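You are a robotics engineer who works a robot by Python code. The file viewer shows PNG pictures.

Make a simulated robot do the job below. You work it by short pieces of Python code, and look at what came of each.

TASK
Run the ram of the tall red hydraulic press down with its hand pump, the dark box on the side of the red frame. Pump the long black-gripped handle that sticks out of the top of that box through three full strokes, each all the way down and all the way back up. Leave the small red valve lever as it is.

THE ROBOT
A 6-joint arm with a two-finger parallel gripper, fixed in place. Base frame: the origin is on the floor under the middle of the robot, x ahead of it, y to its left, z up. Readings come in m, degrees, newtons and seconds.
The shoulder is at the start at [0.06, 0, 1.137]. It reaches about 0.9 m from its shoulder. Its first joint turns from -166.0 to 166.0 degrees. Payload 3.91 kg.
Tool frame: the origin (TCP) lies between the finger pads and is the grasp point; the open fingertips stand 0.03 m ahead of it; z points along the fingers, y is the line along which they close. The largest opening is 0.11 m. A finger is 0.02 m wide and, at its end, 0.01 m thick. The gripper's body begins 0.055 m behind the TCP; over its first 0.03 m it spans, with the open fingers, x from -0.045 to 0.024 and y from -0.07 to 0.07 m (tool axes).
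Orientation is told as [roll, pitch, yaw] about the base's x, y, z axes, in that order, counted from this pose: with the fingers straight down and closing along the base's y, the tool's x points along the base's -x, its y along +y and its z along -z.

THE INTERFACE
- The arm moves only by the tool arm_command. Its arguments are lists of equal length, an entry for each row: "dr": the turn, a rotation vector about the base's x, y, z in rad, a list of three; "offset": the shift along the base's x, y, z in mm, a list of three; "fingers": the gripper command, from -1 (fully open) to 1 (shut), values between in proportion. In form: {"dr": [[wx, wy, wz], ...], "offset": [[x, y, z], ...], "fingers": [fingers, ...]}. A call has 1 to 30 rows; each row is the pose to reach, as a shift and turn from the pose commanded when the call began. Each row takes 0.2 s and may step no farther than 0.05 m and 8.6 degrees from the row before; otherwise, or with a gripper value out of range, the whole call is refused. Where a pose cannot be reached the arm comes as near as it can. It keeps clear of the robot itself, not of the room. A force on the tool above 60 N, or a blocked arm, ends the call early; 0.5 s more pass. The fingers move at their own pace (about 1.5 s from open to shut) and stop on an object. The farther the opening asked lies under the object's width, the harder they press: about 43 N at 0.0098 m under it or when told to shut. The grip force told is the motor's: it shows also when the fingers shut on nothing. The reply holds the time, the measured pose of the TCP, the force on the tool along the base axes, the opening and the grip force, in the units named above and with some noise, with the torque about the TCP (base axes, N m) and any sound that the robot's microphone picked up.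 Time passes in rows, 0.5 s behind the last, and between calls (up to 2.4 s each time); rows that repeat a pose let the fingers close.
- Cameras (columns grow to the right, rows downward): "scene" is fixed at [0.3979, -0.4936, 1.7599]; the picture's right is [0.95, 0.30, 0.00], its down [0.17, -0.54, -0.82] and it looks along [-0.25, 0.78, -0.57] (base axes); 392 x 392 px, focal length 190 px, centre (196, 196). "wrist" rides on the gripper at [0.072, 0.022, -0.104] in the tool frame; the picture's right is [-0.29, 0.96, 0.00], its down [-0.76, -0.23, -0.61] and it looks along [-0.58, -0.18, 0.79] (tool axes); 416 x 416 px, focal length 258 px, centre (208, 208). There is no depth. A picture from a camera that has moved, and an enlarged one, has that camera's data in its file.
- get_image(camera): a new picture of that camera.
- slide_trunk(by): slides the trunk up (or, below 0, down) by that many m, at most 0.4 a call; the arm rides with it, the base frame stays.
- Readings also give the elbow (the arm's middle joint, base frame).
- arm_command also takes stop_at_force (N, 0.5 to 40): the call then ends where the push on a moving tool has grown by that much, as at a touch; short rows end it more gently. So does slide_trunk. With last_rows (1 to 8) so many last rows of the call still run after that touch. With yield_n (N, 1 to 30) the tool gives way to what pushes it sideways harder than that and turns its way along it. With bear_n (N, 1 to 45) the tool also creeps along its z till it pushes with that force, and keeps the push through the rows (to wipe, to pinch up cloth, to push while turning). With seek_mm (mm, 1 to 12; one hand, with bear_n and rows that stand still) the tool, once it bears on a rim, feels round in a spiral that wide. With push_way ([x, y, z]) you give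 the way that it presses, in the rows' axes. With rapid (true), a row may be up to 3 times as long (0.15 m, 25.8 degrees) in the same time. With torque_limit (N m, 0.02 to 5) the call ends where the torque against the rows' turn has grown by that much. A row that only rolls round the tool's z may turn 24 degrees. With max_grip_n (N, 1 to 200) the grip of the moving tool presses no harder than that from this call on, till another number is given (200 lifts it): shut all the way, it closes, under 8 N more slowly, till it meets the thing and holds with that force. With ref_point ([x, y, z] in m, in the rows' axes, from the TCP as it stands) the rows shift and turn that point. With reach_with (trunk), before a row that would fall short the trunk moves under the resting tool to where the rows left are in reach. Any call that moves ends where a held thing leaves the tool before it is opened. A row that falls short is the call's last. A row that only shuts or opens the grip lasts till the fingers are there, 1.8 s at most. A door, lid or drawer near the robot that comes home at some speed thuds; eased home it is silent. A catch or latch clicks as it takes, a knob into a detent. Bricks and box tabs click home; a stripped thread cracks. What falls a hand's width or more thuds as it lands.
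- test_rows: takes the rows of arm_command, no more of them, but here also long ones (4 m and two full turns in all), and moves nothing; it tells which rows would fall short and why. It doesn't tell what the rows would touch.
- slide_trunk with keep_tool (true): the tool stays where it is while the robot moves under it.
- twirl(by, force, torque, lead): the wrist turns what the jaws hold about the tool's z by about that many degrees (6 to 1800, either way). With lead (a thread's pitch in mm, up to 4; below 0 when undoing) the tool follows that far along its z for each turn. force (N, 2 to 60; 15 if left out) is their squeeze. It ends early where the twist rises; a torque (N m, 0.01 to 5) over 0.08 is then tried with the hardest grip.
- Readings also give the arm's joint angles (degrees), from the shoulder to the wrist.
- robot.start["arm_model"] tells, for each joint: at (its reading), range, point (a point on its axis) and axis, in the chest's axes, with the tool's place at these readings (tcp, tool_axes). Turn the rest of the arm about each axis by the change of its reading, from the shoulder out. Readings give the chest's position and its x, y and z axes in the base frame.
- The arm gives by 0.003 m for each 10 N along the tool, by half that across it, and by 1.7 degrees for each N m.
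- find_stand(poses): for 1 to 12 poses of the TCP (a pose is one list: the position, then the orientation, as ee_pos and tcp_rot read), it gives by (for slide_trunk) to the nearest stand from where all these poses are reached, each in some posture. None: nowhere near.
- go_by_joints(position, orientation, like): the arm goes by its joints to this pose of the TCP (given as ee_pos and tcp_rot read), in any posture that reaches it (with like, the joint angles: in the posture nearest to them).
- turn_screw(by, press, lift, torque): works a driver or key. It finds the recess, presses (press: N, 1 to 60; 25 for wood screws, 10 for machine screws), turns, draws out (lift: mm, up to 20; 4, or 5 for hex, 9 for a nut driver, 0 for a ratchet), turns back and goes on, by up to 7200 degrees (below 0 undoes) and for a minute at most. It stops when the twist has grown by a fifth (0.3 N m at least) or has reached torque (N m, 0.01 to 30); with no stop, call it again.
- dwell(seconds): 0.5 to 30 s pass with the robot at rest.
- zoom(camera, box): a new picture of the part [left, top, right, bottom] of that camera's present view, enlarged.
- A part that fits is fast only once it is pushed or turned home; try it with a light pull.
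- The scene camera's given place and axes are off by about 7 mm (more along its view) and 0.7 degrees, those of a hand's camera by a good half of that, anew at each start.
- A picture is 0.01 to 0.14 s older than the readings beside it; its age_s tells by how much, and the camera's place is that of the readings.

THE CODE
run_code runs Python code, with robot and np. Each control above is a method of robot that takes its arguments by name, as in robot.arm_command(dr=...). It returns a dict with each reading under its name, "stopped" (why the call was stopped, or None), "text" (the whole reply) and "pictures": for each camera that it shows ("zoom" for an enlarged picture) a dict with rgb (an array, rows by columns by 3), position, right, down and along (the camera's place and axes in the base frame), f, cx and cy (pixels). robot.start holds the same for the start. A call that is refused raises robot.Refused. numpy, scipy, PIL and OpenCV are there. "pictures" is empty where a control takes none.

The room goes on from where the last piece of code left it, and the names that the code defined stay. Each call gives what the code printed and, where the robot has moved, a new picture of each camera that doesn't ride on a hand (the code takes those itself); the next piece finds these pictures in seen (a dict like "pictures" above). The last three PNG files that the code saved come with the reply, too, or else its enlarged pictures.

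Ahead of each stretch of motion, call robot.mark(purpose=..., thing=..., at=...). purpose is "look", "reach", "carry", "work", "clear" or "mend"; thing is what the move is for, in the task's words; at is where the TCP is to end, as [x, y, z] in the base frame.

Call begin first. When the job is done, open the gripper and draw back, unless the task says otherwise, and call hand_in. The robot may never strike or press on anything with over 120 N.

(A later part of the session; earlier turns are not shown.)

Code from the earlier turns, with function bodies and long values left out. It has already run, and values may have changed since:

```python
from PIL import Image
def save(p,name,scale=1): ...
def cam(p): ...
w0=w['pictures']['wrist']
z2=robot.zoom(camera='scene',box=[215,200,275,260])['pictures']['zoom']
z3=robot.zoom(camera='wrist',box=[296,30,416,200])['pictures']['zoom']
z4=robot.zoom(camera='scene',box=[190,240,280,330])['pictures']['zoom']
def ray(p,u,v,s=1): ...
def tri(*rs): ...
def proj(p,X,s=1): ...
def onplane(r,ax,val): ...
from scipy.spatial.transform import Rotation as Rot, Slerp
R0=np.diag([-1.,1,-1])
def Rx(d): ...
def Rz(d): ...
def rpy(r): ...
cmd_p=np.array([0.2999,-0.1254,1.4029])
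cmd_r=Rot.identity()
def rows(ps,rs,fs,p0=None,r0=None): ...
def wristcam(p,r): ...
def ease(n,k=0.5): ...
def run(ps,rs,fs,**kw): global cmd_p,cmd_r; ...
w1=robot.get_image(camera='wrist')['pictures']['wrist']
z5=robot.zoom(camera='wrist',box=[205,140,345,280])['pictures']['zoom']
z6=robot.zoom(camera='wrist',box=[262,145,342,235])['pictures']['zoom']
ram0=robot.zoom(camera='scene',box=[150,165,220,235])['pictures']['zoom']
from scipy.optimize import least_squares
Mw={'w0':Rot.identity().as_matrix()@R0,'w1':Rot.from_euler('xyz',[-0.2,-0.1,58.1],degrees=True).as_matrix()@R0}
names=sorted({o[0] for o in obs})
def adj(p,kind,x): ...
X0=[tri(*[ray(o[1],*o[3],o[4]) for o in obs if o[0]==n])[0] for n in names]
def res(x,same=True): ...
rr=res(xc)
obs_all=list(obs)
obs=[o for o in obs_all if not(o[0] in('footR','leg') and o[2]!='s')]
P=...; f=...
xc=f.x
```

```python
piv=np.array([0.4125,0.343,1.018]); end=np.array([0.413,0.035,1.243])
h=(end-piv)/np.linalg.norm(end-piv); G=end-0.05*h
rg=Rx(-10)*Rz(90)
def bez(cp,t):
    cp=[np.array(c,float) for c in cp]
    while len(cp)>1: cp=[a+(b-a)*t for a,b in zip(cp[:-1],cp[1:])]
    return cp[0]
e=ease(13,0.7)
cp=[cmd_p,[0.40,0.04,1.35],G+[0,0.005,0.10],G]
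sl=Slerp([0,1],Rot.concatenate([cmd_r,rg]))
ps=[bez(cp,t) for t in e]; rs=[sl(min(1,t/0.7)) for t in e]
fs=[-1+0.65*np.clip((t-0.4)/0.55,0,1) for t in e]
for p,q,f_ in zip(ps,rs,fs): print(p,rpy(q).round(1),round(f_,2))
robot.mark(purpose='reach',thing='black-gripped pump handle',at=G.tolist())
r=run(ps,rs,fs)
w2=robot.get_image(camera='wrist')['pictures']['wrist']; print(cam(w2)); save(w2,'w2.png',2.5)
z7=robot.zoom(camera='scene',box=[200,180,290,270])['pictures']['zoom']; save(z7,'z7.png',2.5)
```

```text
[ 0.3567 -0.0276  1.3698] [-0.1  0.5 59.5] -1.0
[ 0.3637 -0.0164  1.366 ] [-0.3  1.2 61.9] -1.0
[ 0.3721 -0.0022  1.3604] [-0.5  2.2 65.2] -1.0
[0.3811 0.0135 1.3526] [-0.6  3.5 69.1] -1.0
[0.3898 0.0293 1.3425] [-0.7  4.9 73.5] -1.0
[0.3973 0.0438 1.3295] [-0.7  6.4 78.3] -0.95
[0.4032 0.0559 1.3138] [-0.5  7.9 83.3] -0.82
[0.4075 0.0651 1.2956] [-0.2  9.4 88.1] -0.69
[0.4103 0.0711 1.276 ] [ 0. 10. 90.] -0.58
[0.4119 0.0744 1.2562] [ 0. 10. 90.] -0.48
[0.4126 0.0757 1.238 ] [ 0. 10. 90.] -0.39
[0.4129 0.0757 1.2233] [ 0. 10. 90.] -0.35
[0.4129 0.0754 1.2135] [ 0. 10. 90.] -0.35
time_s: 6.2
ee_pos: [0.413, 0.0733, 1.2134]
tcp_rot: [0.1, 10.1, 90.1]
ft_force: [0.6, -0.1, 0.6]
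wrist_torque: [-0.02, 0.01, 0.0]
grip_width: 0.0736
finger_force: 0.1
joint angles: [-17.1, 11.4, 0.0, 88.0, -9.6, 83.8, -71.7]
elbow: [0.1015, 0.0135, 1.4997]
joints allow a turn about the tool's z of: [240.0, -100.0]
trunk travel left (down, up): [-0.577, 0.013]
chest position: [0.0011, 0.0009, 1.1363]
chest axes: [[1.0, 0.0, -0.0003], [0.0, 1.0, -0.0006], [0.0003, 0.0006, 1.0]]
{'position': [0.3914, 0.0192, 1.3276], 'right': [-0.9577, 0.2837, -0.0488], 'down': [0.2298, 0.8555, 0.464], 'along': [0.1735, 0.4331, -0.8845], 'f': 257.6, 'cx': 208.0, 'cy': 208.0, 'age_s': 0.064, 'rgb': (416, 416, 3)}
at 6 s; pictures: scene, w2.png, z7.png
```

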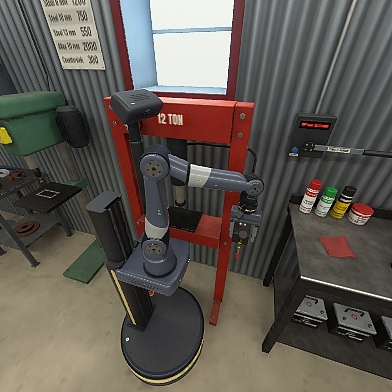

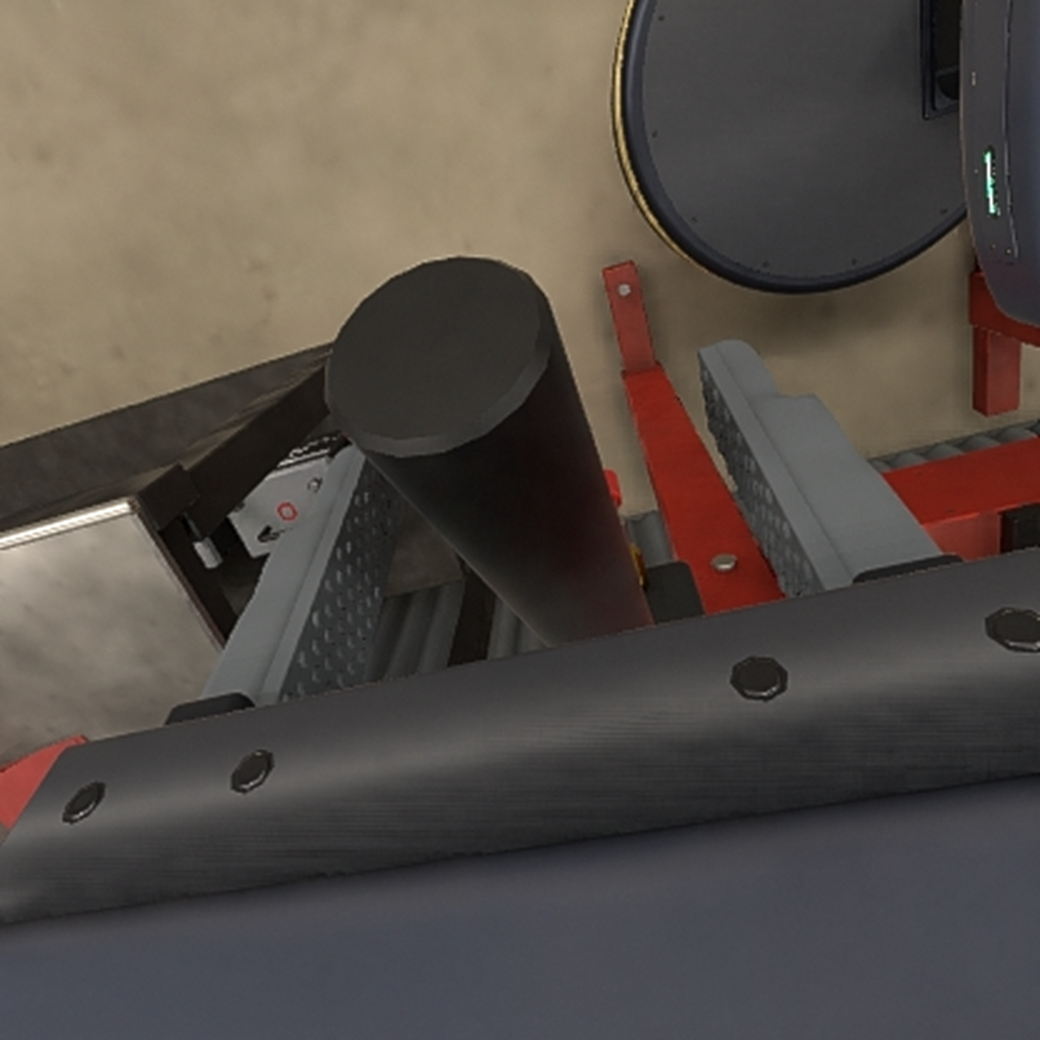

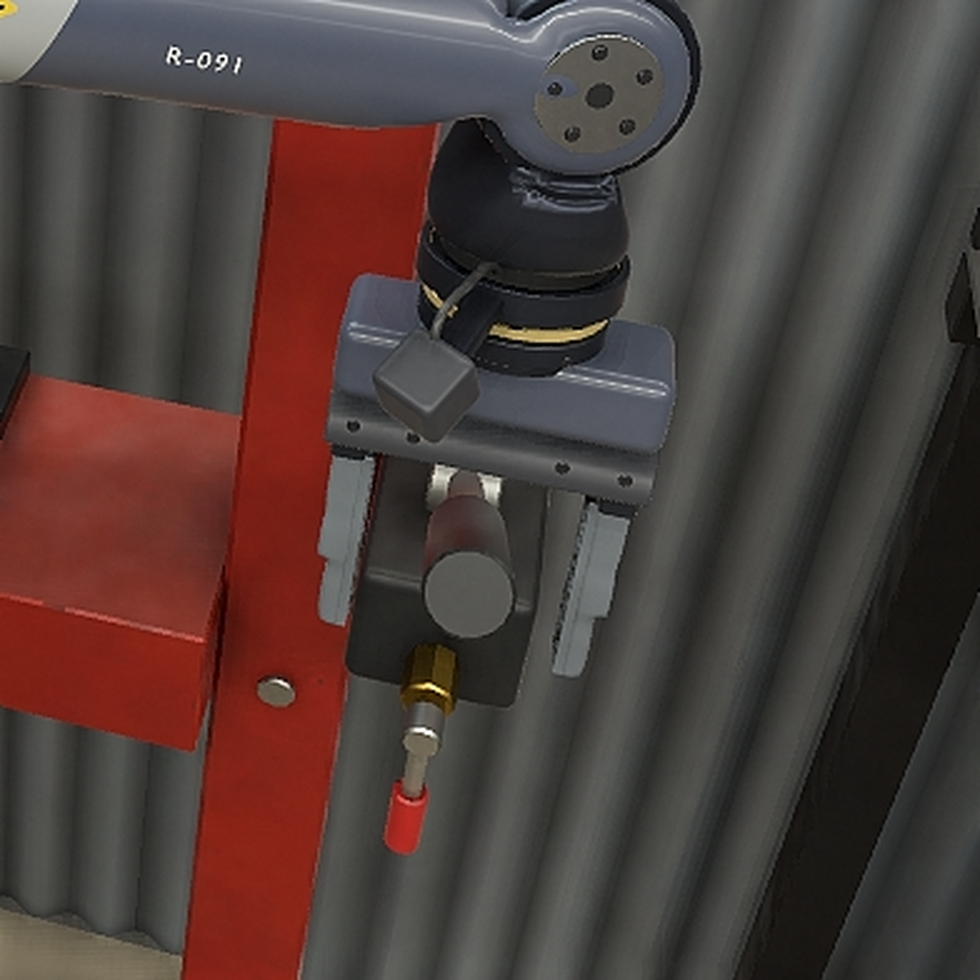

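```python
Mw['w2']=Rot.from_euler('xyz',[0.1,10.1,90.1],degrees=True).as_matrix()@R0
obs+= [('end',w2,'w2',(435,347),2.5,4),('bolt',w2,'w2',(625,290),2.5,1.5)]
f=least_squares(res,xc,args=(True,),x_scale=0.01)
P=dict(zip(names,f.x[12:].reshape(-1,3))); xc=f.x
print(f.cost,P['end'],P['piv'])
d=P['end']-P['piv'];print('len',np.linalg.norm(d),'ang',np.degrees(np.arctan2(d[2],-d[1])))
robot.mark(purpose='reach',thing='black-gripped pump handle',at=G.tolist())
r=run([cmd_p+[0.0005,0,0]],[cmd_r],1)
w3=robot.get_image(camera='wrist')['pictures']['wrist']; save(w3,'w3.png',2.5)
```

```text
4.116380539413986 [0.4147 0.0343 1.244 ] [0.4129 0.3438 1.016 ]
len 0.3844073096737417 ang 36.38277993081421
time_s: 7.2
ee_pos: [0.4154, 0.0734, 1.2135]
tcp_rot: [-0.3, 10.1, 90.1]
ft_force: [4.4, 0.8, 1.0]
wrist_torque: [-0.01, 0.06, 0.02]
grip_width: 0.032
finger_force: 43.0
joint angles: [-17.1, 11.4, 0.0, 87.9, -9.7, 83.6, -71.6]
elbow: [0.1013, 0.0158, 1.5]
joints allow a turn about the tool's z of: [240.0, -100.0]
trunk travel left (down, up): [-0.577, 0.013]
chest position: [0.0012, 0.0005, 1.1362]
chest axes: [[1.0, 0.0, -0.0008], [0.0, 1.0, -0.0007], [0.0008, 0.0007, 1.0]]
at 7 s; pictures: scene, w3.png
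```

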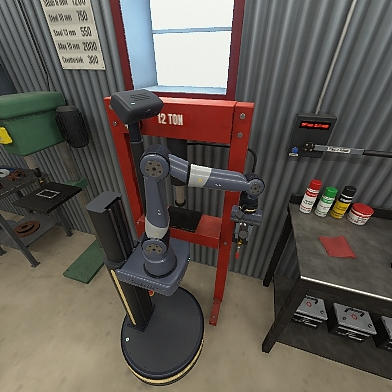

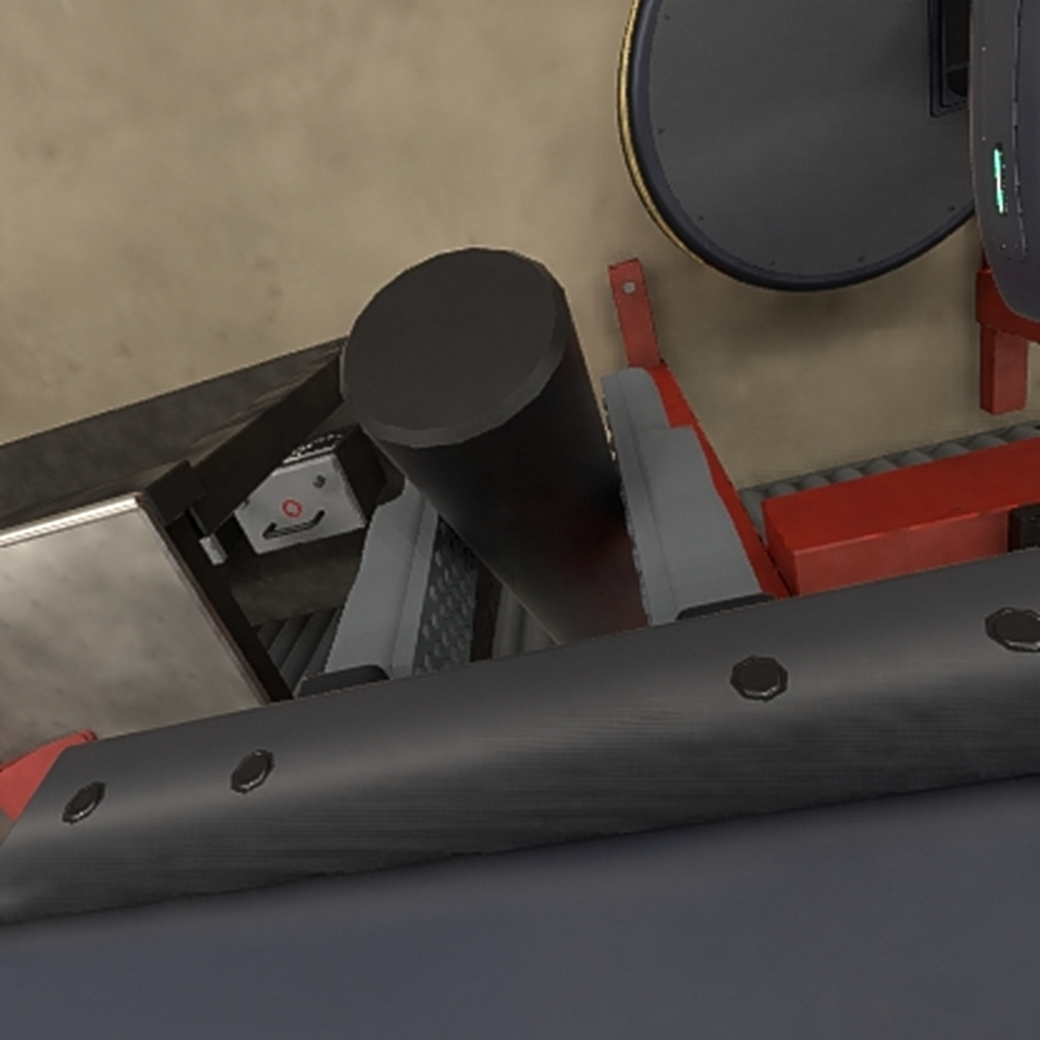

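```python
piv=np.array([0.415,0.343,1.017])
Gm=np.array([0.4152,0.0742,1.2135])
def arc(a,dr=0.0):
    v=Gm-piv; v=v*(1+dr/np.linalg.norm(v))
    return piv+Rx(a).apply(v), Rx(a)*rg
log=[]
def rep(r):
    p=np.array(r['ee_pos']);v=p-piv;v0=Gm-piv
    a=np.degrees(np.arctan2(v0[2],-v0[1])-np.arctan2(v[2],-v[1]))
    u=np.array([0,v[1],v[2]]);R=np.linalg.norm(u);u/=R;t=np.cross([1,0,0],u)
    F=np.array(r['ft_force'])
    q=Rot.from_euler('xyz',r['tcp_rot'],degrees=True)*rg.inv()
    print(f'angle {a:.2f} R {R:.4f} (R0 {np.linalg.norm(v0):.4f}) F_up {-F@t:.1f} F_rad {F@u:.1f} Fx {F[0]:.1f} hand turn',np.degrees(q.as_rotvec()).round(2))
    log.append((p,F,a)); return a
def stroke(angs,**kw):
    pr=[arc(a) for a in angs]
    r=run([x[0] for x in pr],[x[1] for x in pr],1,**kw); a=rep(r); return r,a
robot.mark(purpose='work',thing='black-gripped pump handle, first stroke down',at=arc(38)[0].tolist())
r,a=stroke(20*ease(11,0.4))
w4=robot.get_image(camera='wrist')['pictures']['wrist']; save(w4,'w4.png',2)
z8=robot.zoom(camera='scene',box=[150,165,280,295])['pictures']['zoom']; save(z8,'z8.png',2.5)
```

```text
time_s: 9.8
ee_pos: [0.4147, 0.0242, 1.1142]
tcp_rot: [-0.5, -10.7, 90.2]
ft_force: [-2.6, 3.1, 11.2]
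wrist_torque: [0.34, -0.12, -0.04]
grip_width: 0.0319
finger_force: 42.8
joint angles: [2.5, 15.5, 0.0, 101.6, 12.0, 63.4, -98.1]
elbow: [0.127, -0.0017, 1.4933]
joints allow a turn about the tool's z of: [270.0, -70.0]
trunk travel left (down, up): [-0.577, 0.013]
chest position: [0.0002, 0.0008, 1.137]
chest axes: [[1.0, 0.0, 0.0003], [0.0, 1.0, -0.0007], [-0.0003, 0.0007, 1.0]]
angle 19.21 R 0.3333 (R0 0.3330) F_up 11.6 F_rad 0.3 Fx -2.6 hand turn [20.7  -0.47  0.19]
at 10 s; pictures: scene, w4.png, z8.png
```

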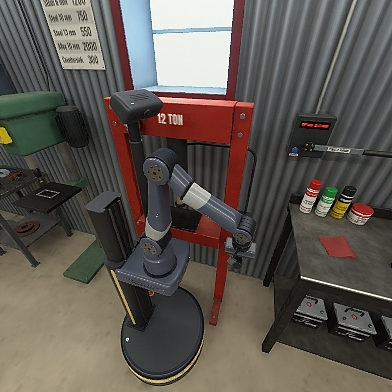

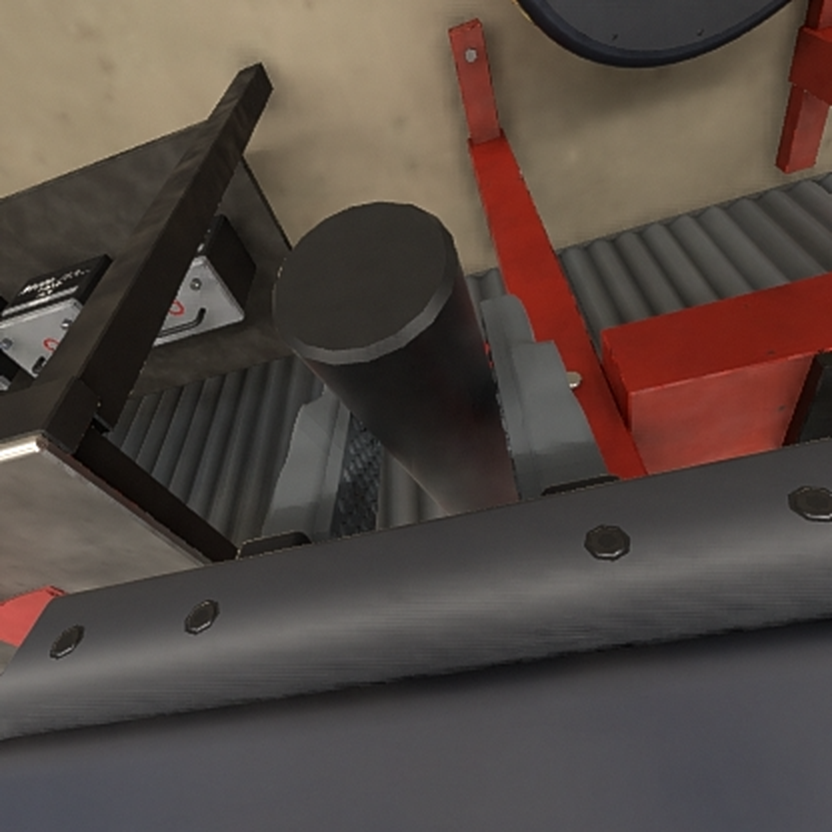

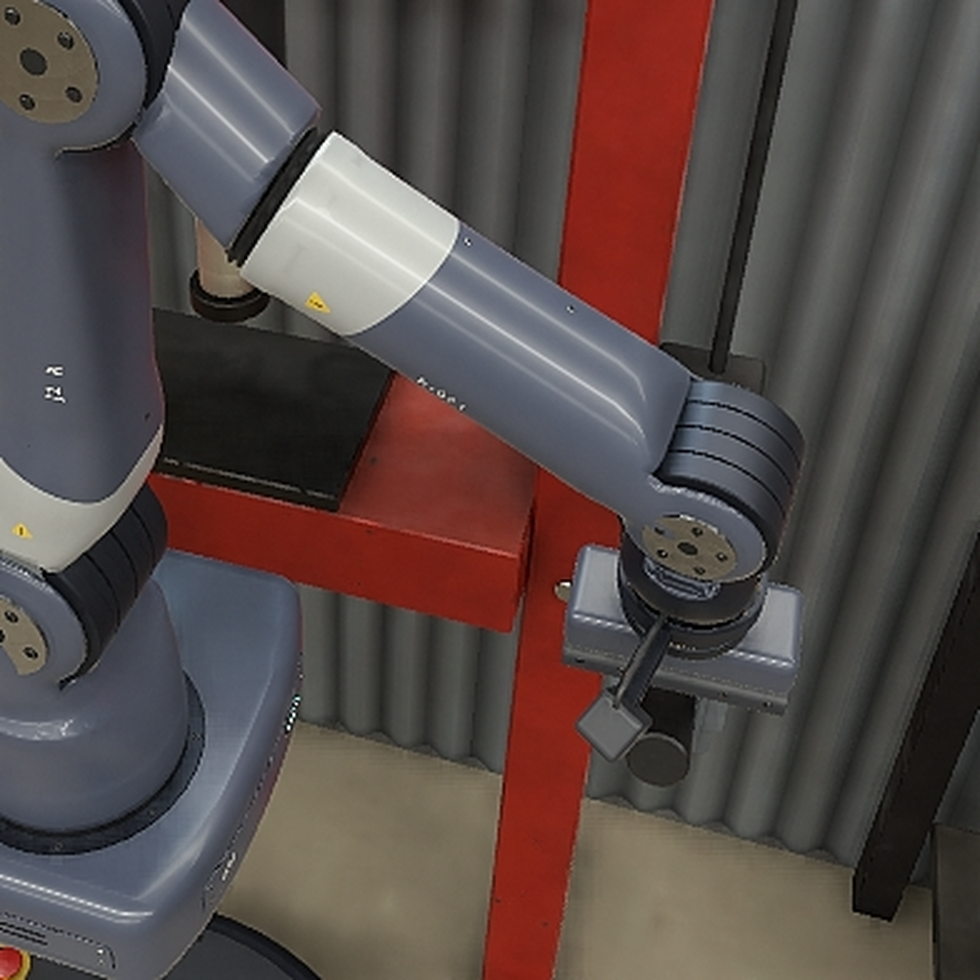

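```python
r,a=stroke(np.arange(21.5,56,1.5),stop_at_force=15)
w5=robot.get_image(camera='wrist')['pictures']['wrist']; save(w5,'w5.png',2)
z9=robot.zoom(camera='scene',box=[150,180,280,310])['pictures']['zoom']; save(z9,'z9.png',2.5)
```

```text
time_s: 14.2
ee_pos: [0.4159, 0.0085, 1.034]
tcp_rot: [-0.5, -26.1, 90.1]
ft_force: [-2.5, 5.1, 14.6]
wrist_torque: [-0.14, 0.02, -0.01]
grip_width: 0.0318
finger_force: 43.2
joint angles: [12.9, 27.8, 0.0, 106.4, 31.3, 56.0, -123.1]
elbow: [0.1988, -0.0305, 1.4758]
joints allow a turn about the tool's z of: [290.0, -40.0]
trunk travel left (down, up): [-0.577, 0.013]
chest position: [0.0002, 0.0009, 1.1368]
chest axes: [[1.0, 0.0, 0.0003], [0.0, 1.0, -0.0007], [-0.0003, 0.0007, 1.0]]
stopped in row 12: the force on the tool changed by as much as was asked; the commanded pose now lies on the row's line, as far along as the tool got
angle 33.26 R 0.3349 (R0 0.3330) F_up 14.8 F_rad -4.4 Fx -2.5 hand turn [36.1  -0.47  0.03]
at 14 s; pictures: scene, w5.png, z9.png
```

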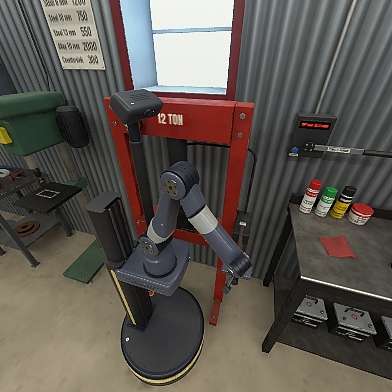

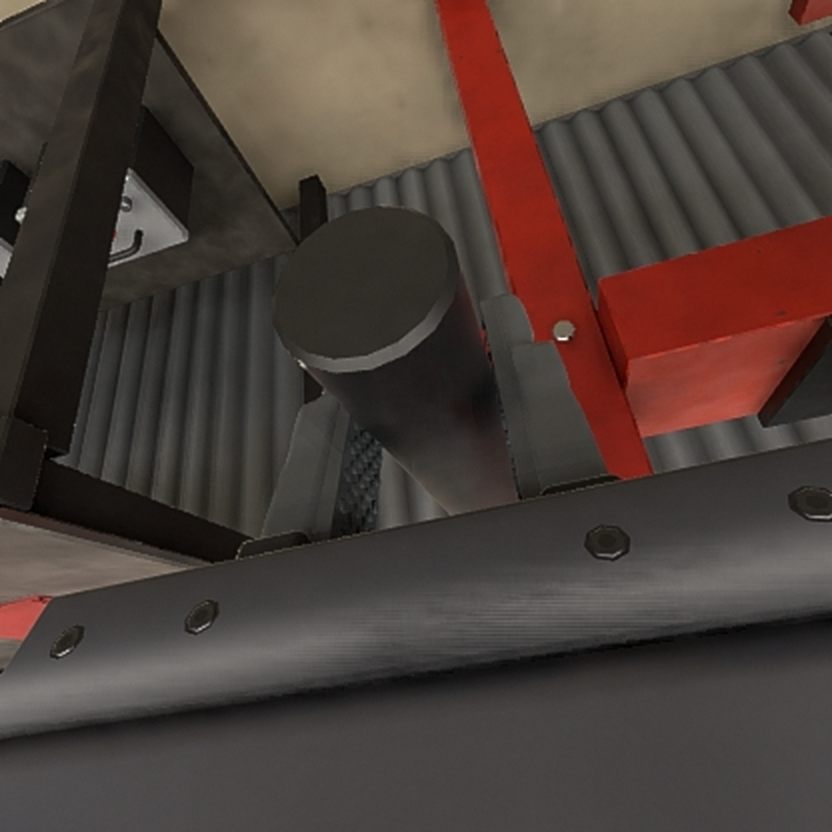

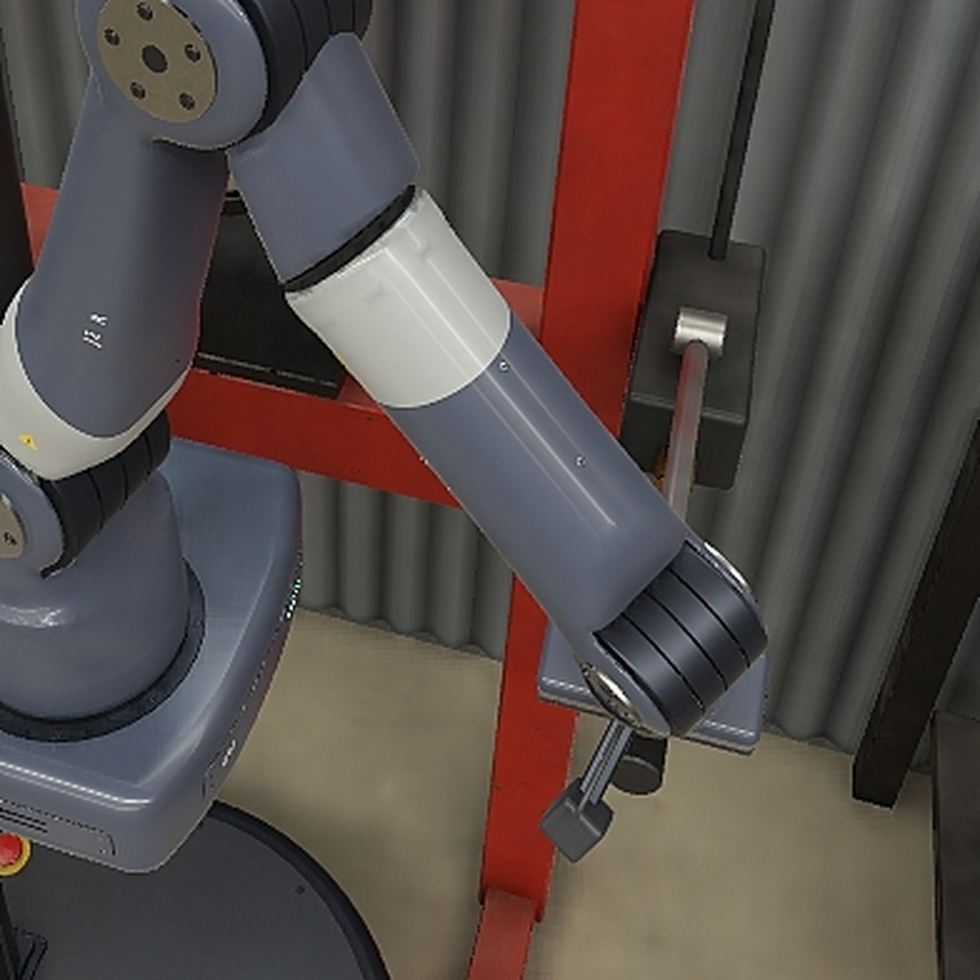

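```python
cmd_p=piv+Rx(34.6).apply((Gm-piv)*1.003); cmd_r=Rx(36.4)*rg
pp=[piv+Rx(a_).apply(cmd_p-piv) for a_ in (0.5,1.0)]
r=run(pp,[Rx(-0.5)*cmd_r,Rx(-1.0)*cmd_r],1); a=rep(r)
w6=robot.get_image(camera='wrist')['pictures']['wrist']; save(w6,'w6.png',2)
```

```text
time_s: 15.2
ee_pos: [0.4142, 0.0099, 1.029]
tcp_rot: [-0.3, -26.5, 90.1]
ft_force: [-0.6, 5.5, 16.6]
wrist_torque: [0.37, -0.05, 0.03]
grip_width: 0.0318
finger_force: 42.5
joint angles: [13.1, 28.6, 0.0, 106.5, 31.8, 55.5, -123.9]
elbow: [0.2011, -0.0355, 1.4702]
joints allow a turn about the tool's z of: [290.0, -50.0]
trunk travel left (down, up): [-0.577, 0.013]
chest position: [0.0002, 0.0009, 1.137]
chest axes: [[1.0, 0.0001, 0.0003], [-0.0001, 1.0, -0.0008], [-0.0003, 0.0008, 1.0]]
angle 34.10 R 0.3333 (R0 0.3330) F_up 16.8 F_rad -4.9 Fx -0.6 hand turn [36.5  -0.27  0.05]
at 15 s; pictures: scene, w6.png
```

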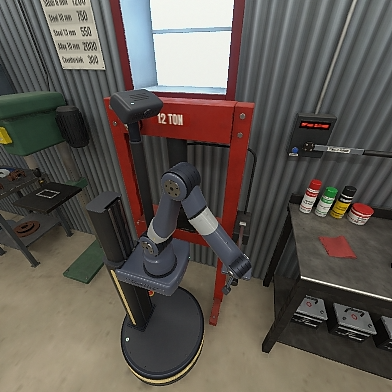

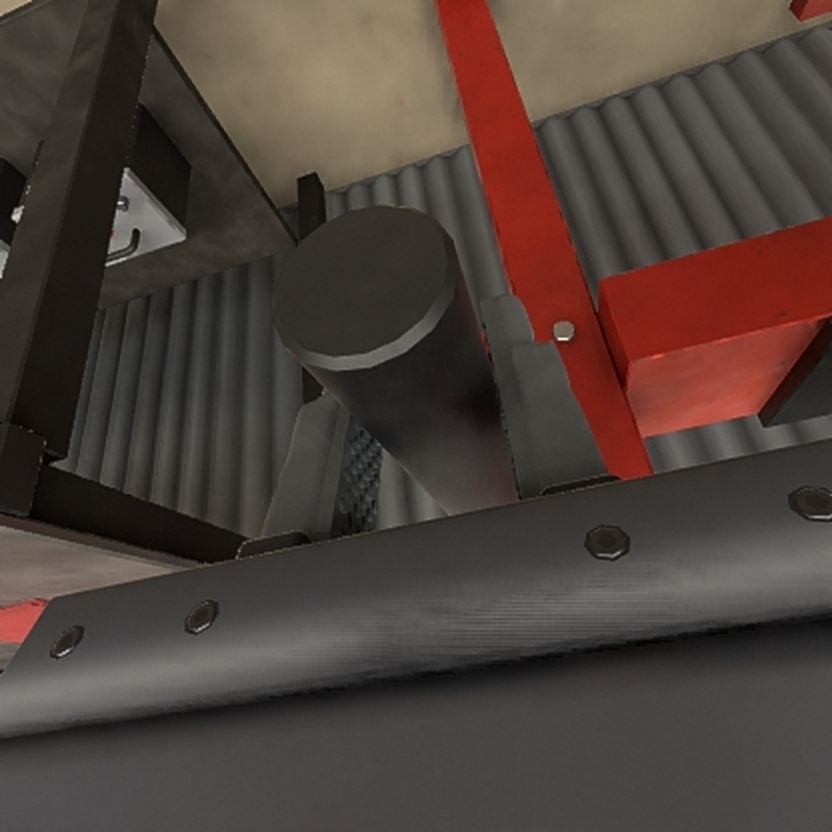

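```python
pp=[piv+Rx(a_).apply(cmd_p-piv) for a_ in (0.7,1.4,2.0)]
r=run(pp,[Rx(a_)*cmd_r for a_ in (0.2,0.4,0.6)],1); a=rep(r)
w7=robot.get_image(camera='wrist')['pictures']['wrist']; save(w7,'w7.png',2)
```

```text
time_s: 16.0
ee_pos: [0.4155, 0.0091, 1.0246]
tcp_rot: [-0.2, -26.2, 90.0]
ft_force: [-3.9, 6.3, 39.7]
wrist_torque: [-0.06, 0.01, 0.01]
grip_width: 0.0319
finger_force: 42.6
joint angles: [13.1, 29.3, 0.0, 106.4, 31.8, 55.0, -124.0]
elbow: [0.2093, -0.0318, 1.4685]
joints allow a turn about the tool's z of: [290.0, -40.0]
trunk travel left (down, up): [-0.577, 0.013]
chest position: [-0.001, 0.0001, 1.1371]
chest axes: [[1.0, 0.0, 0.0014], [0.0, 1.0, -0.0008], [-0.0014, 0.0008, 1.0]]
angle 34.86 R 0.3340 (R0 0.3330) F_up 39.8 F_rad -5.4 Fx -3.9 hand turn [36.2  -0.2  -0.03]
at 16 s; pictures: scene, w7.png
```

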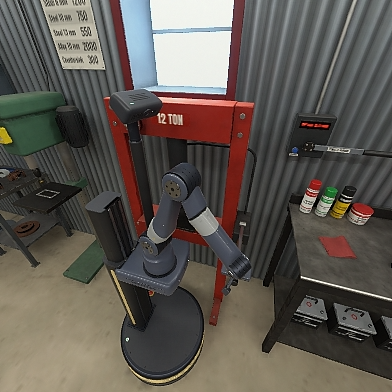

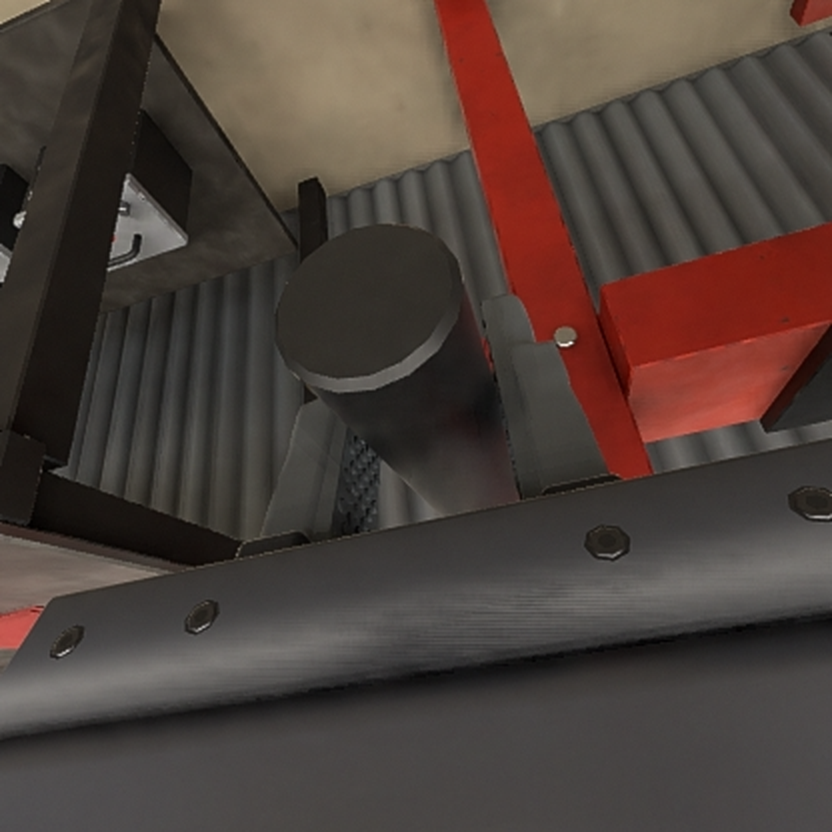

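```python
def sweep(a0,a1,n,k=0.6,turn0=None,turn1=None,dr0=0,dr1=0,**kw):
    e=ease(n,k); turn0=a0 if turn0 is None else turn0; turn1=a1 if turn1 is None else turn1
    ps=[arc(a0+(a1-a0)*t,dr0+(dr1-dr0)*t)[0] for t in e]; rs=[Rx(turn0+(turn1-turn0)*t)*rg for t in e]
    r=run(ps,rs,1,**kw); return r,rep(r)
robot.mark(purpose='work',thing='black-gripped pump handle, first stroke back up',at=arc(0)[0].tolist())
r,a=sweep(37.6,-0.7,18,turn0=36.0,turn1=1.5,dr0=0.0,dr1=0.0)
w8=robot.get_image(camera='wrist')['pictures']['wrist']; save(w8,'w8.png',2.5)
z10=robot.zoom(camera='scene',box=[200,180,290,270])['pictures']['zoom']; save(z10,'z10.png',2.5)
ram1=robot.zoom(camera='scene',box=[150,165,220,235])['pictures']['zoom']; save(ram1,'ram1.png',2.5)
```

```text
time_s: 20.1
ee_pos: [0.4151, 0.0692, 1.2099]
tcp_rot: [0.1, 8.2, 89.9]
ft_force: [-0.7, -11.9, -23.3]
wrist_torque: [0.25, -0.19, 0.01]
grip_width: 0.0315
finger_force: 42.8
joint angles: [-15.9, 11.2, 0.0, 88.4, -8.0, 82.7, -72.9]
elbow: [0.0983, 0.012, 1.5012]
joints allow a turn about the tool's z of: [240.0, -100.0]
trunk travel left (down, up): [-0.577, 0.013]
chest position: [0.0005, -0.0004, 1.1365]
chest axes: [[1.0, -0.0006, -0.0011], [0.0006, 1.0, 0.0004], [0.0011, -0.0004, 1.0]]
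angle 1.00 R 0.3349 (R0 0.3330) F_up -25.9 F_rad -3.7 Fx -0.7 hand turn [ 1.8   0.1  -0.12]
at 20 s; pictures: scene, w8.png, z10.png, ram1.png
```

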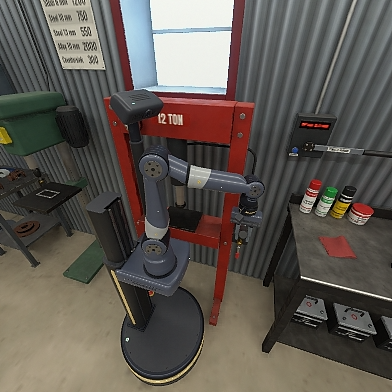

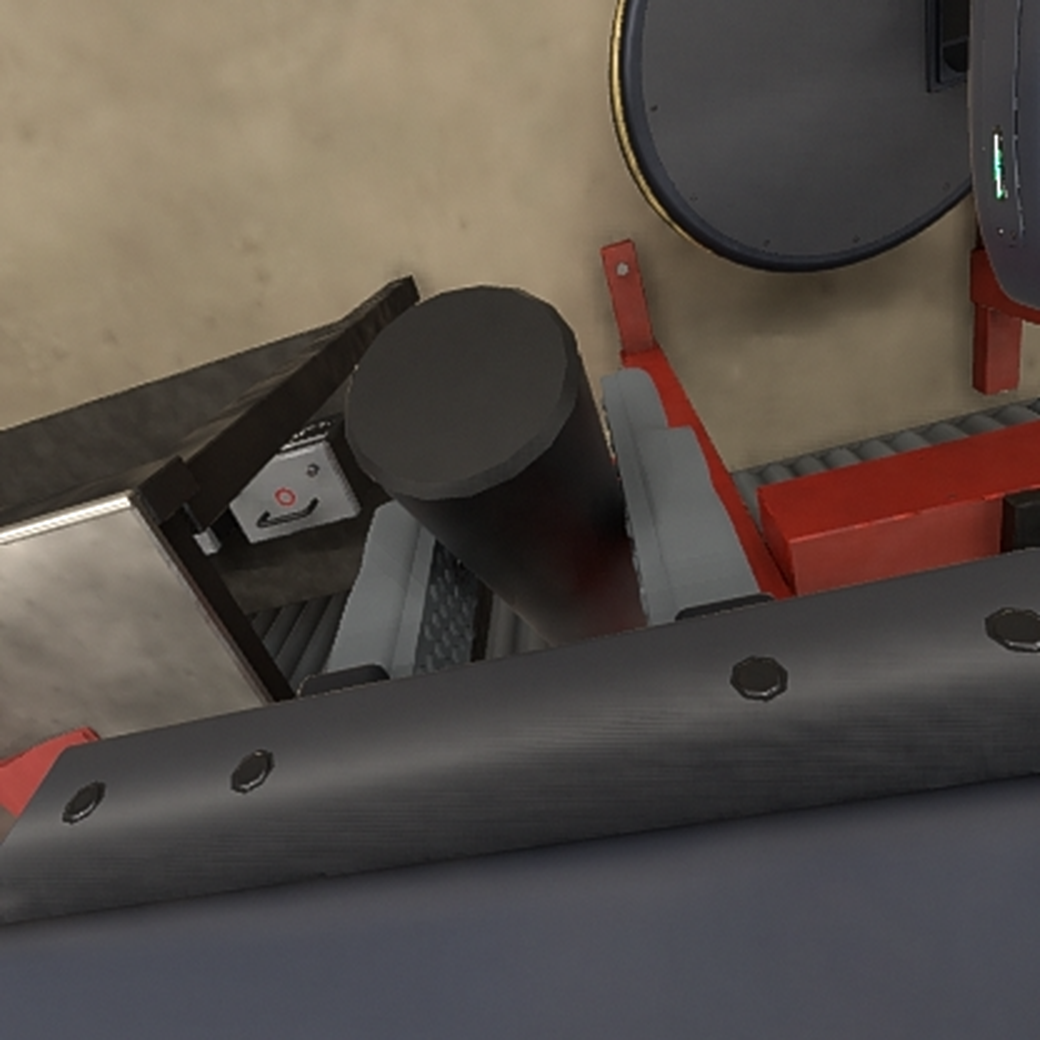

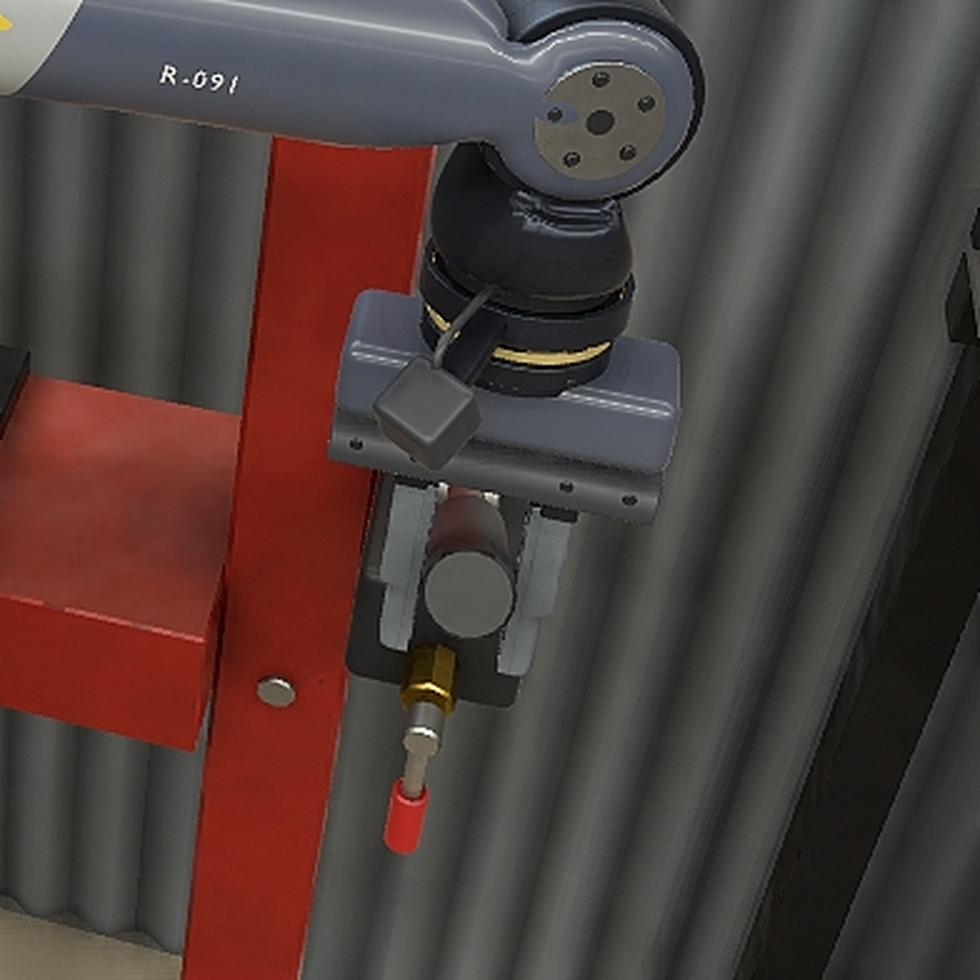

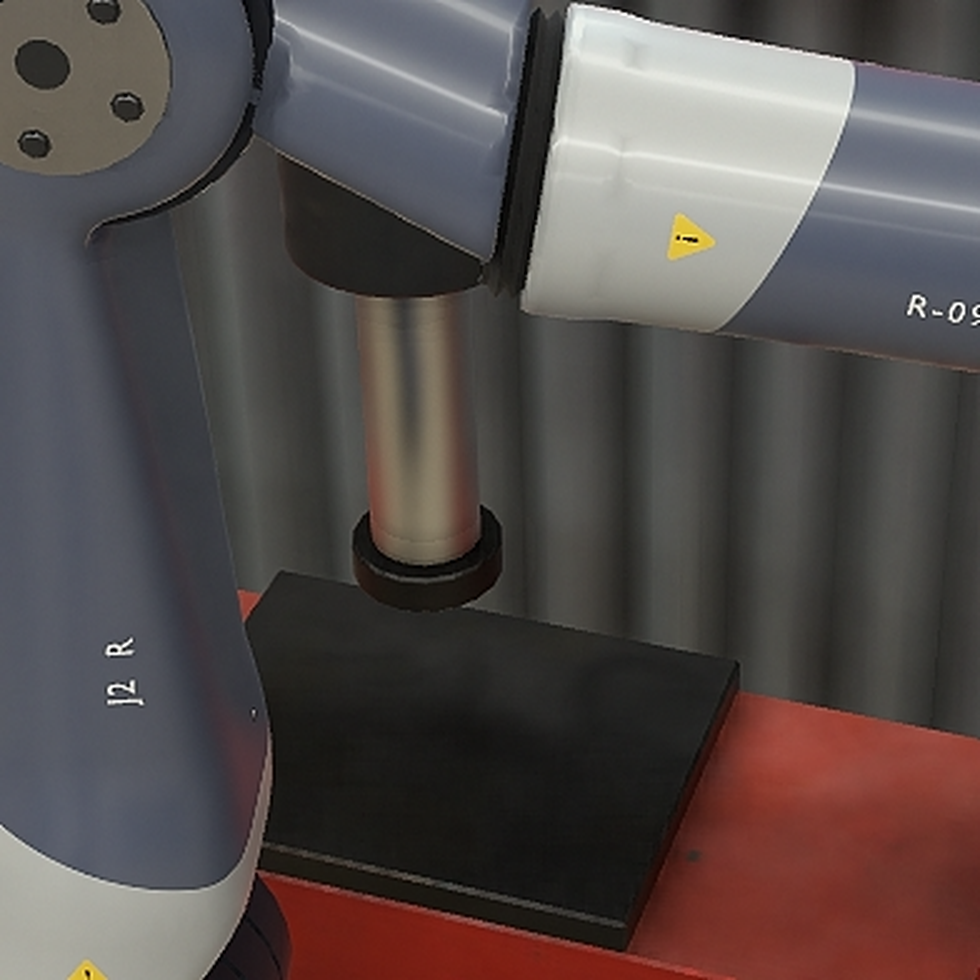

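```python
robot.mark(purpose='work',thing='black-gripped pump handle, second stroke down',at=arc(34.9)[0].tolist())
r,a=sweep(-0.7,36.8,20,turn0=1.5,turn1=35.5)
w9=robot.get_image(camera='wrist')['pictures']['wrist']; save(w9,'w9.png',2)
z11=robot.zoom(camera='scene',box=[150,180,280,310])['pictures']['zoom']; save(z11,'z11.png',2.5)
```

```text
time_s: 24.7
ee_pos: [0.4147, 0.0087, 1.0235]
tcp_rot: [-0.6, -25.8, 90.3]
ft_force: [-2.8, 5.5, 20.6]
wrist_torque: [0.0, -0.12, -0.02]
grip_width: 0.0315
finger_force: 42.7
joint angles: [13.0, 29.1, 0.0, 106.7, 31.6, 54.4, -124.2]
elbow: [0.2049, -0.0315, 1.4692]
joints allow a turn about the tool's z of: [290.0, -40.0]
trunk travel left (down, up): [-0.577, 0.013]
chest position: [-0.0013, 0.0008, 1.1363]
chest axes: [[1.0, 0.0001, 0.0005], [-0.0001, 1.0, -0.0008], [-0.0005, 0.0008, 1.0]]
angle 35.05 R 0.3344 (R0 0.3330) F_up 20.7 F_rad -5.1 Fx -2.8 hand turn [35.8  -0.51  0.21]
at 25 s; pictures: scene, w9.png, z11.png
```

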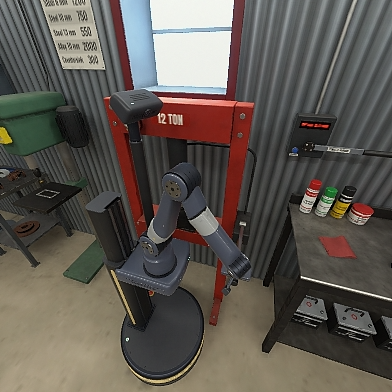

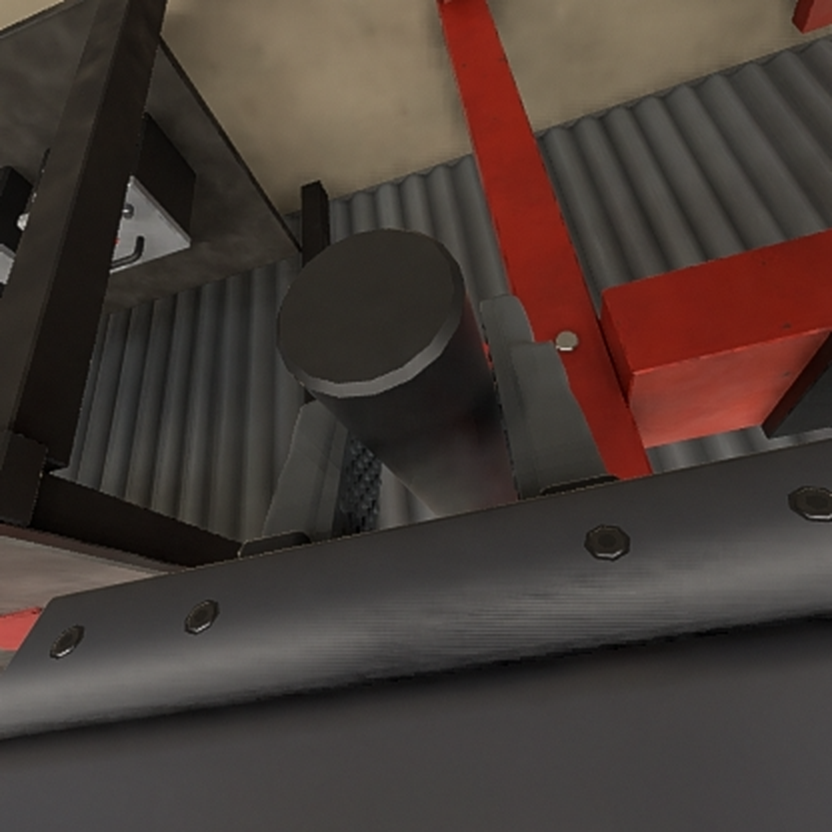

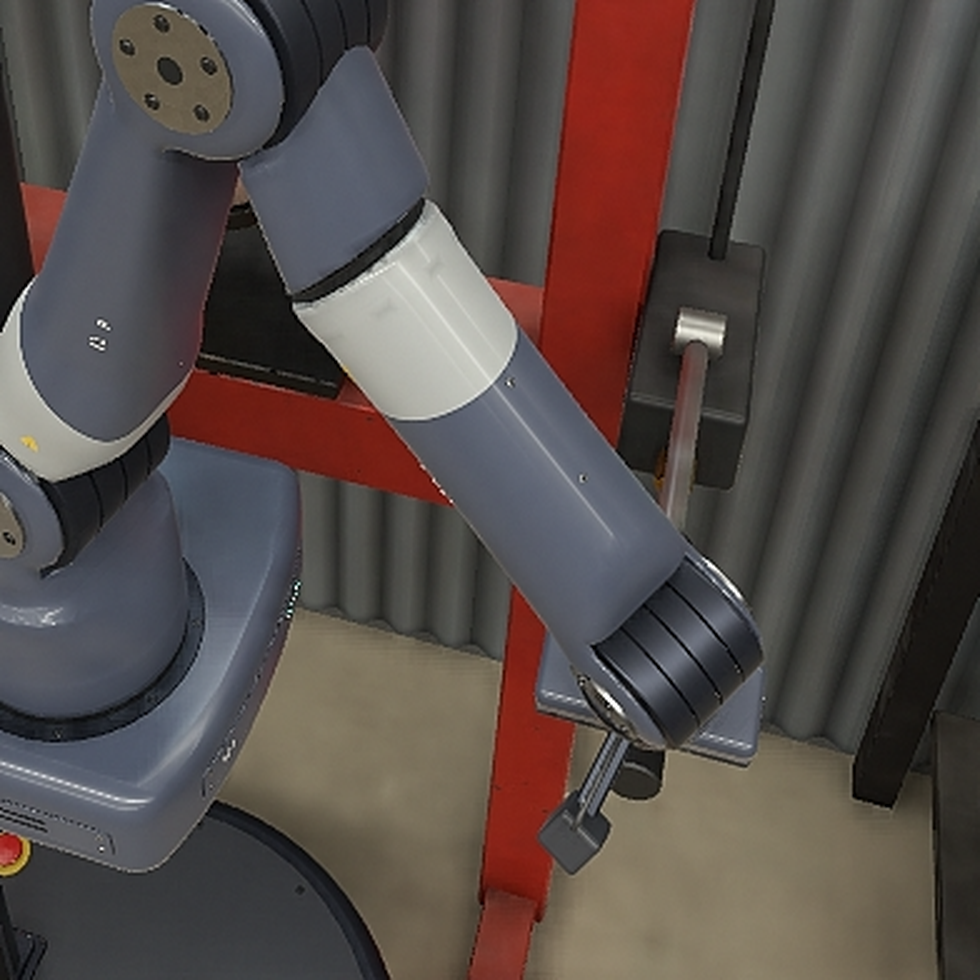

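```python
def endang(w,uv,s):
    M=np.c_[w['right'],w['down'],w['along']]@np.array([[-0.2912,0.9567,0],[-0.7588,-0.2315,-0.6088],[-0.5826,-0.1765,0.7933]])
    o,d=ray(adj(w,M,xc),*uv,s); L=np.linalg.norm(P['end']-P['piv']); c=P['piv']
    o2=o[1:]-c[1:];d2=d[1:]
    t=np.roots([d2@d2,2*o2@d2,o2@o2-L*L]); t=t[np.argmin(abs(t-0.085))].real
    X=o+t*d; return X,round(float(t),4),round(float(np.degrees(np.arctan2(X[2]-c[2],c[1]-X[1]))),2)
import cv2
def pix(w,ref,uv):
    a=cv2.cvtColor(np.asarray(w['rgb']).astype(np.uint8),cv2.COLOR_RGB2GRAY)
    return a
for n,w,uv,s in [('w3',w3,(451,338),2.5),('w8',w8,(456,385),2.5),('w5',w5,(364,284),2),('w6',w6,(364,282),2),('w7',w7,(367,302),2),('w9',w9,(369,307),2)]:
    X,t,an=endang(w,uv,s); 
    # use the plane x = const as the depth cue too
    print(n,X,t,an)
# size-based depth: compare the end caps directly
ims=[np.asarray(w['rgb'])[90:210,125:245] for w in (w6,w7,w9)]
Image.fromarray(np.hstack(ims).astype(np.uint8)).resize((1440,480),Image.LANCZOS).save('cmp.png')
for w in (w6,w7,w9): print(np.round(w['position'],4),np.round(w['along'],4))
```

```text
Traceback (most recent call last):
  File "code18", line 13, in <module>
    X,t,an=endang(w,uv,s);
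           ~~~~~~^^^^^^^^
  File "code18", line 4, in endang
    o,d=ray(adj(w,M,xc),*uv,s); L=np.linalg.norm(P['end']-P['piv']); c=P['piv']
            ~~~^^^^^^^^
  File "code8", line 15, in adj
    if kind=='s': dp=x[0:3];dr=Rot.from_rotvec(x[3:6])
       ^^^^^^^^^
ValueError: The truth value of an array with more than one element is ambiguous. Use a.any() or a.all()
at 25 s; pictures: none, as the robot has not moved
```

```python
def endang(w,uv,s):
    M=np.c_[w['right'],w['down'],w['along']]@np.array([[-0.2912,0.9567,0],[-0.7588,-0.2315,-0.6088],[-0.5826,-0.1765,0.7933]])
    Mw['tmp']=M
    o,d=ray(adj(w,'tmp',xc),*uv,s); L=np.linalg.norm(P['end']-P['piv']); c=P['piv']
    o2=o[1:]-c[1:];d2=d[1:]
    t=np.roots([d2@d2,2*o2@d2,o2@o2-L*L]); t=t[np.argmin(abs(t-0.085))].real
    X=o+t*d; return X,round(float(t),4),round(float(np.degrees(np.arctan2(X[2]-c[2],c[1]-X[1]))),2)
for n,w,uv,s in [('w3',w3,(451,338),2.5),('w8',w8,(456,385),2.5),('w5',w5,(364,284),2),('w6',w6,(364,282),2),('w7',w7,(367,302),2),('w9',w9,(369,307),2)]:
    print(n,*endang(w,uv,s))
ims=[np.asarray(w['rgb'])[90:210,125:245] for w in (w6,w7,w9)]
Image.fromarray(np.hstack(ims).astype(np.uint8)).resize((1440,480),Image.LANCZOS).save('cmp.png')
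for w in (w6,w7,w9): print(np.round(w['position'],4),np.round(w['along'],4))
```

```text
w3 [0.414  0.0351 1.2451] 0.0866 36.58
w8 [0.4147 0.0355 1.2457] 0.0821 36.68
w5 [ 0.4138 -0.0399  1.039 ] 0.0844 3.42
w6 [ 0.4142 -0.0402  1.0342] 0.0829 2.71
w7 [ 0.4139 -0.0402  1.0327] 0.083 2.48
w9 [ 0.4147 -0.0402  1.0328] 0.0838 2.51
[ 0.3929 -0.1008  1.0893] [ 0.1801  0.8741 -0.4512]
[ 0.3923 -0.1027  1.0859] [ 0.1797  0.8721 -0.4552]
[ 0.3928 -0.1036  1.0862] [ 0.1805  0.87   -0.459 ]
at 25 s; pictures: cmp.png
```

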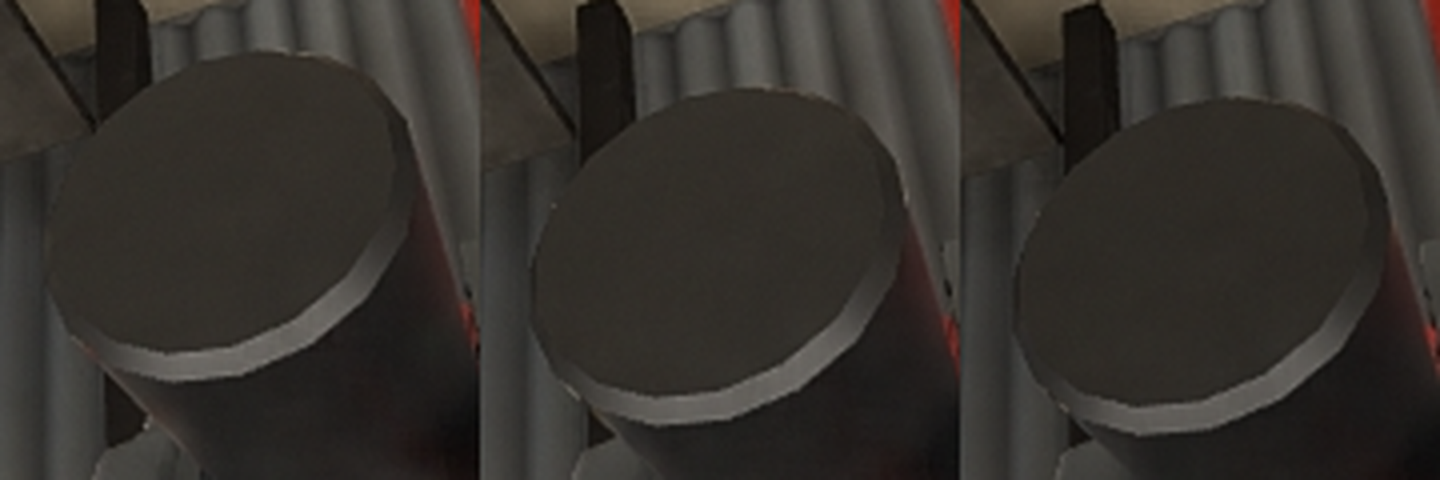

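```python
robot.mark(purpose='work',thing='black-gripped pump handle, second stroke back up',at=arc(1)[0].tolist())
r,a=sweep(36.8,-0.1,18,turn0=35.5,turn1=1.5)
z12=robot.zoom(camera='scene',box=[200,180,290,270])['pictures']['zoom']; save(z12,'z12.png',2.5)
ram2=robot.zoom(camera='scene',box=[150,165,220,235])['pictures']['zoom']; save(ram2,'ram2.png',2.5)
```

```text
time_s: 28.5
ee_pos: [0.4151, 0.0689, 1.2095]
tcp_rot: [-0.1, 7.8, 89.9]
ft_force: [-4.5, -10.0, -10.9]
wrist_torque: [0.3, -0.13, -0.02]
grip_width: 0.0315
finger_force: 43.2
joint angles: [-15.5, 11.2, 0.0, 88.5, -7.6, 82.4, -73.3]
elbow: [0.0968, 0.0101, 1.4989]
joints allow a turn about the tool's z of: [240.0, -100.0]
trunk travel left (down, up): [-0.577, 0.013]
chest position: [-0.0008, -0.0003, 1.1361]
chest axes: [[1.0, -0.0006, -0.0006], [0.0006, 1.0, 0.0004], [0.0006, -0.0004, 1.0]]
angle 1.09 R 0.3349 (R0 0.3330) F_up -14.7 F_rad 1.9 Fx -4.5 hand turn [ 2.2  -0.1  -0.08]
at 29 s; pictures: scene, z12.png, ram2.png
```

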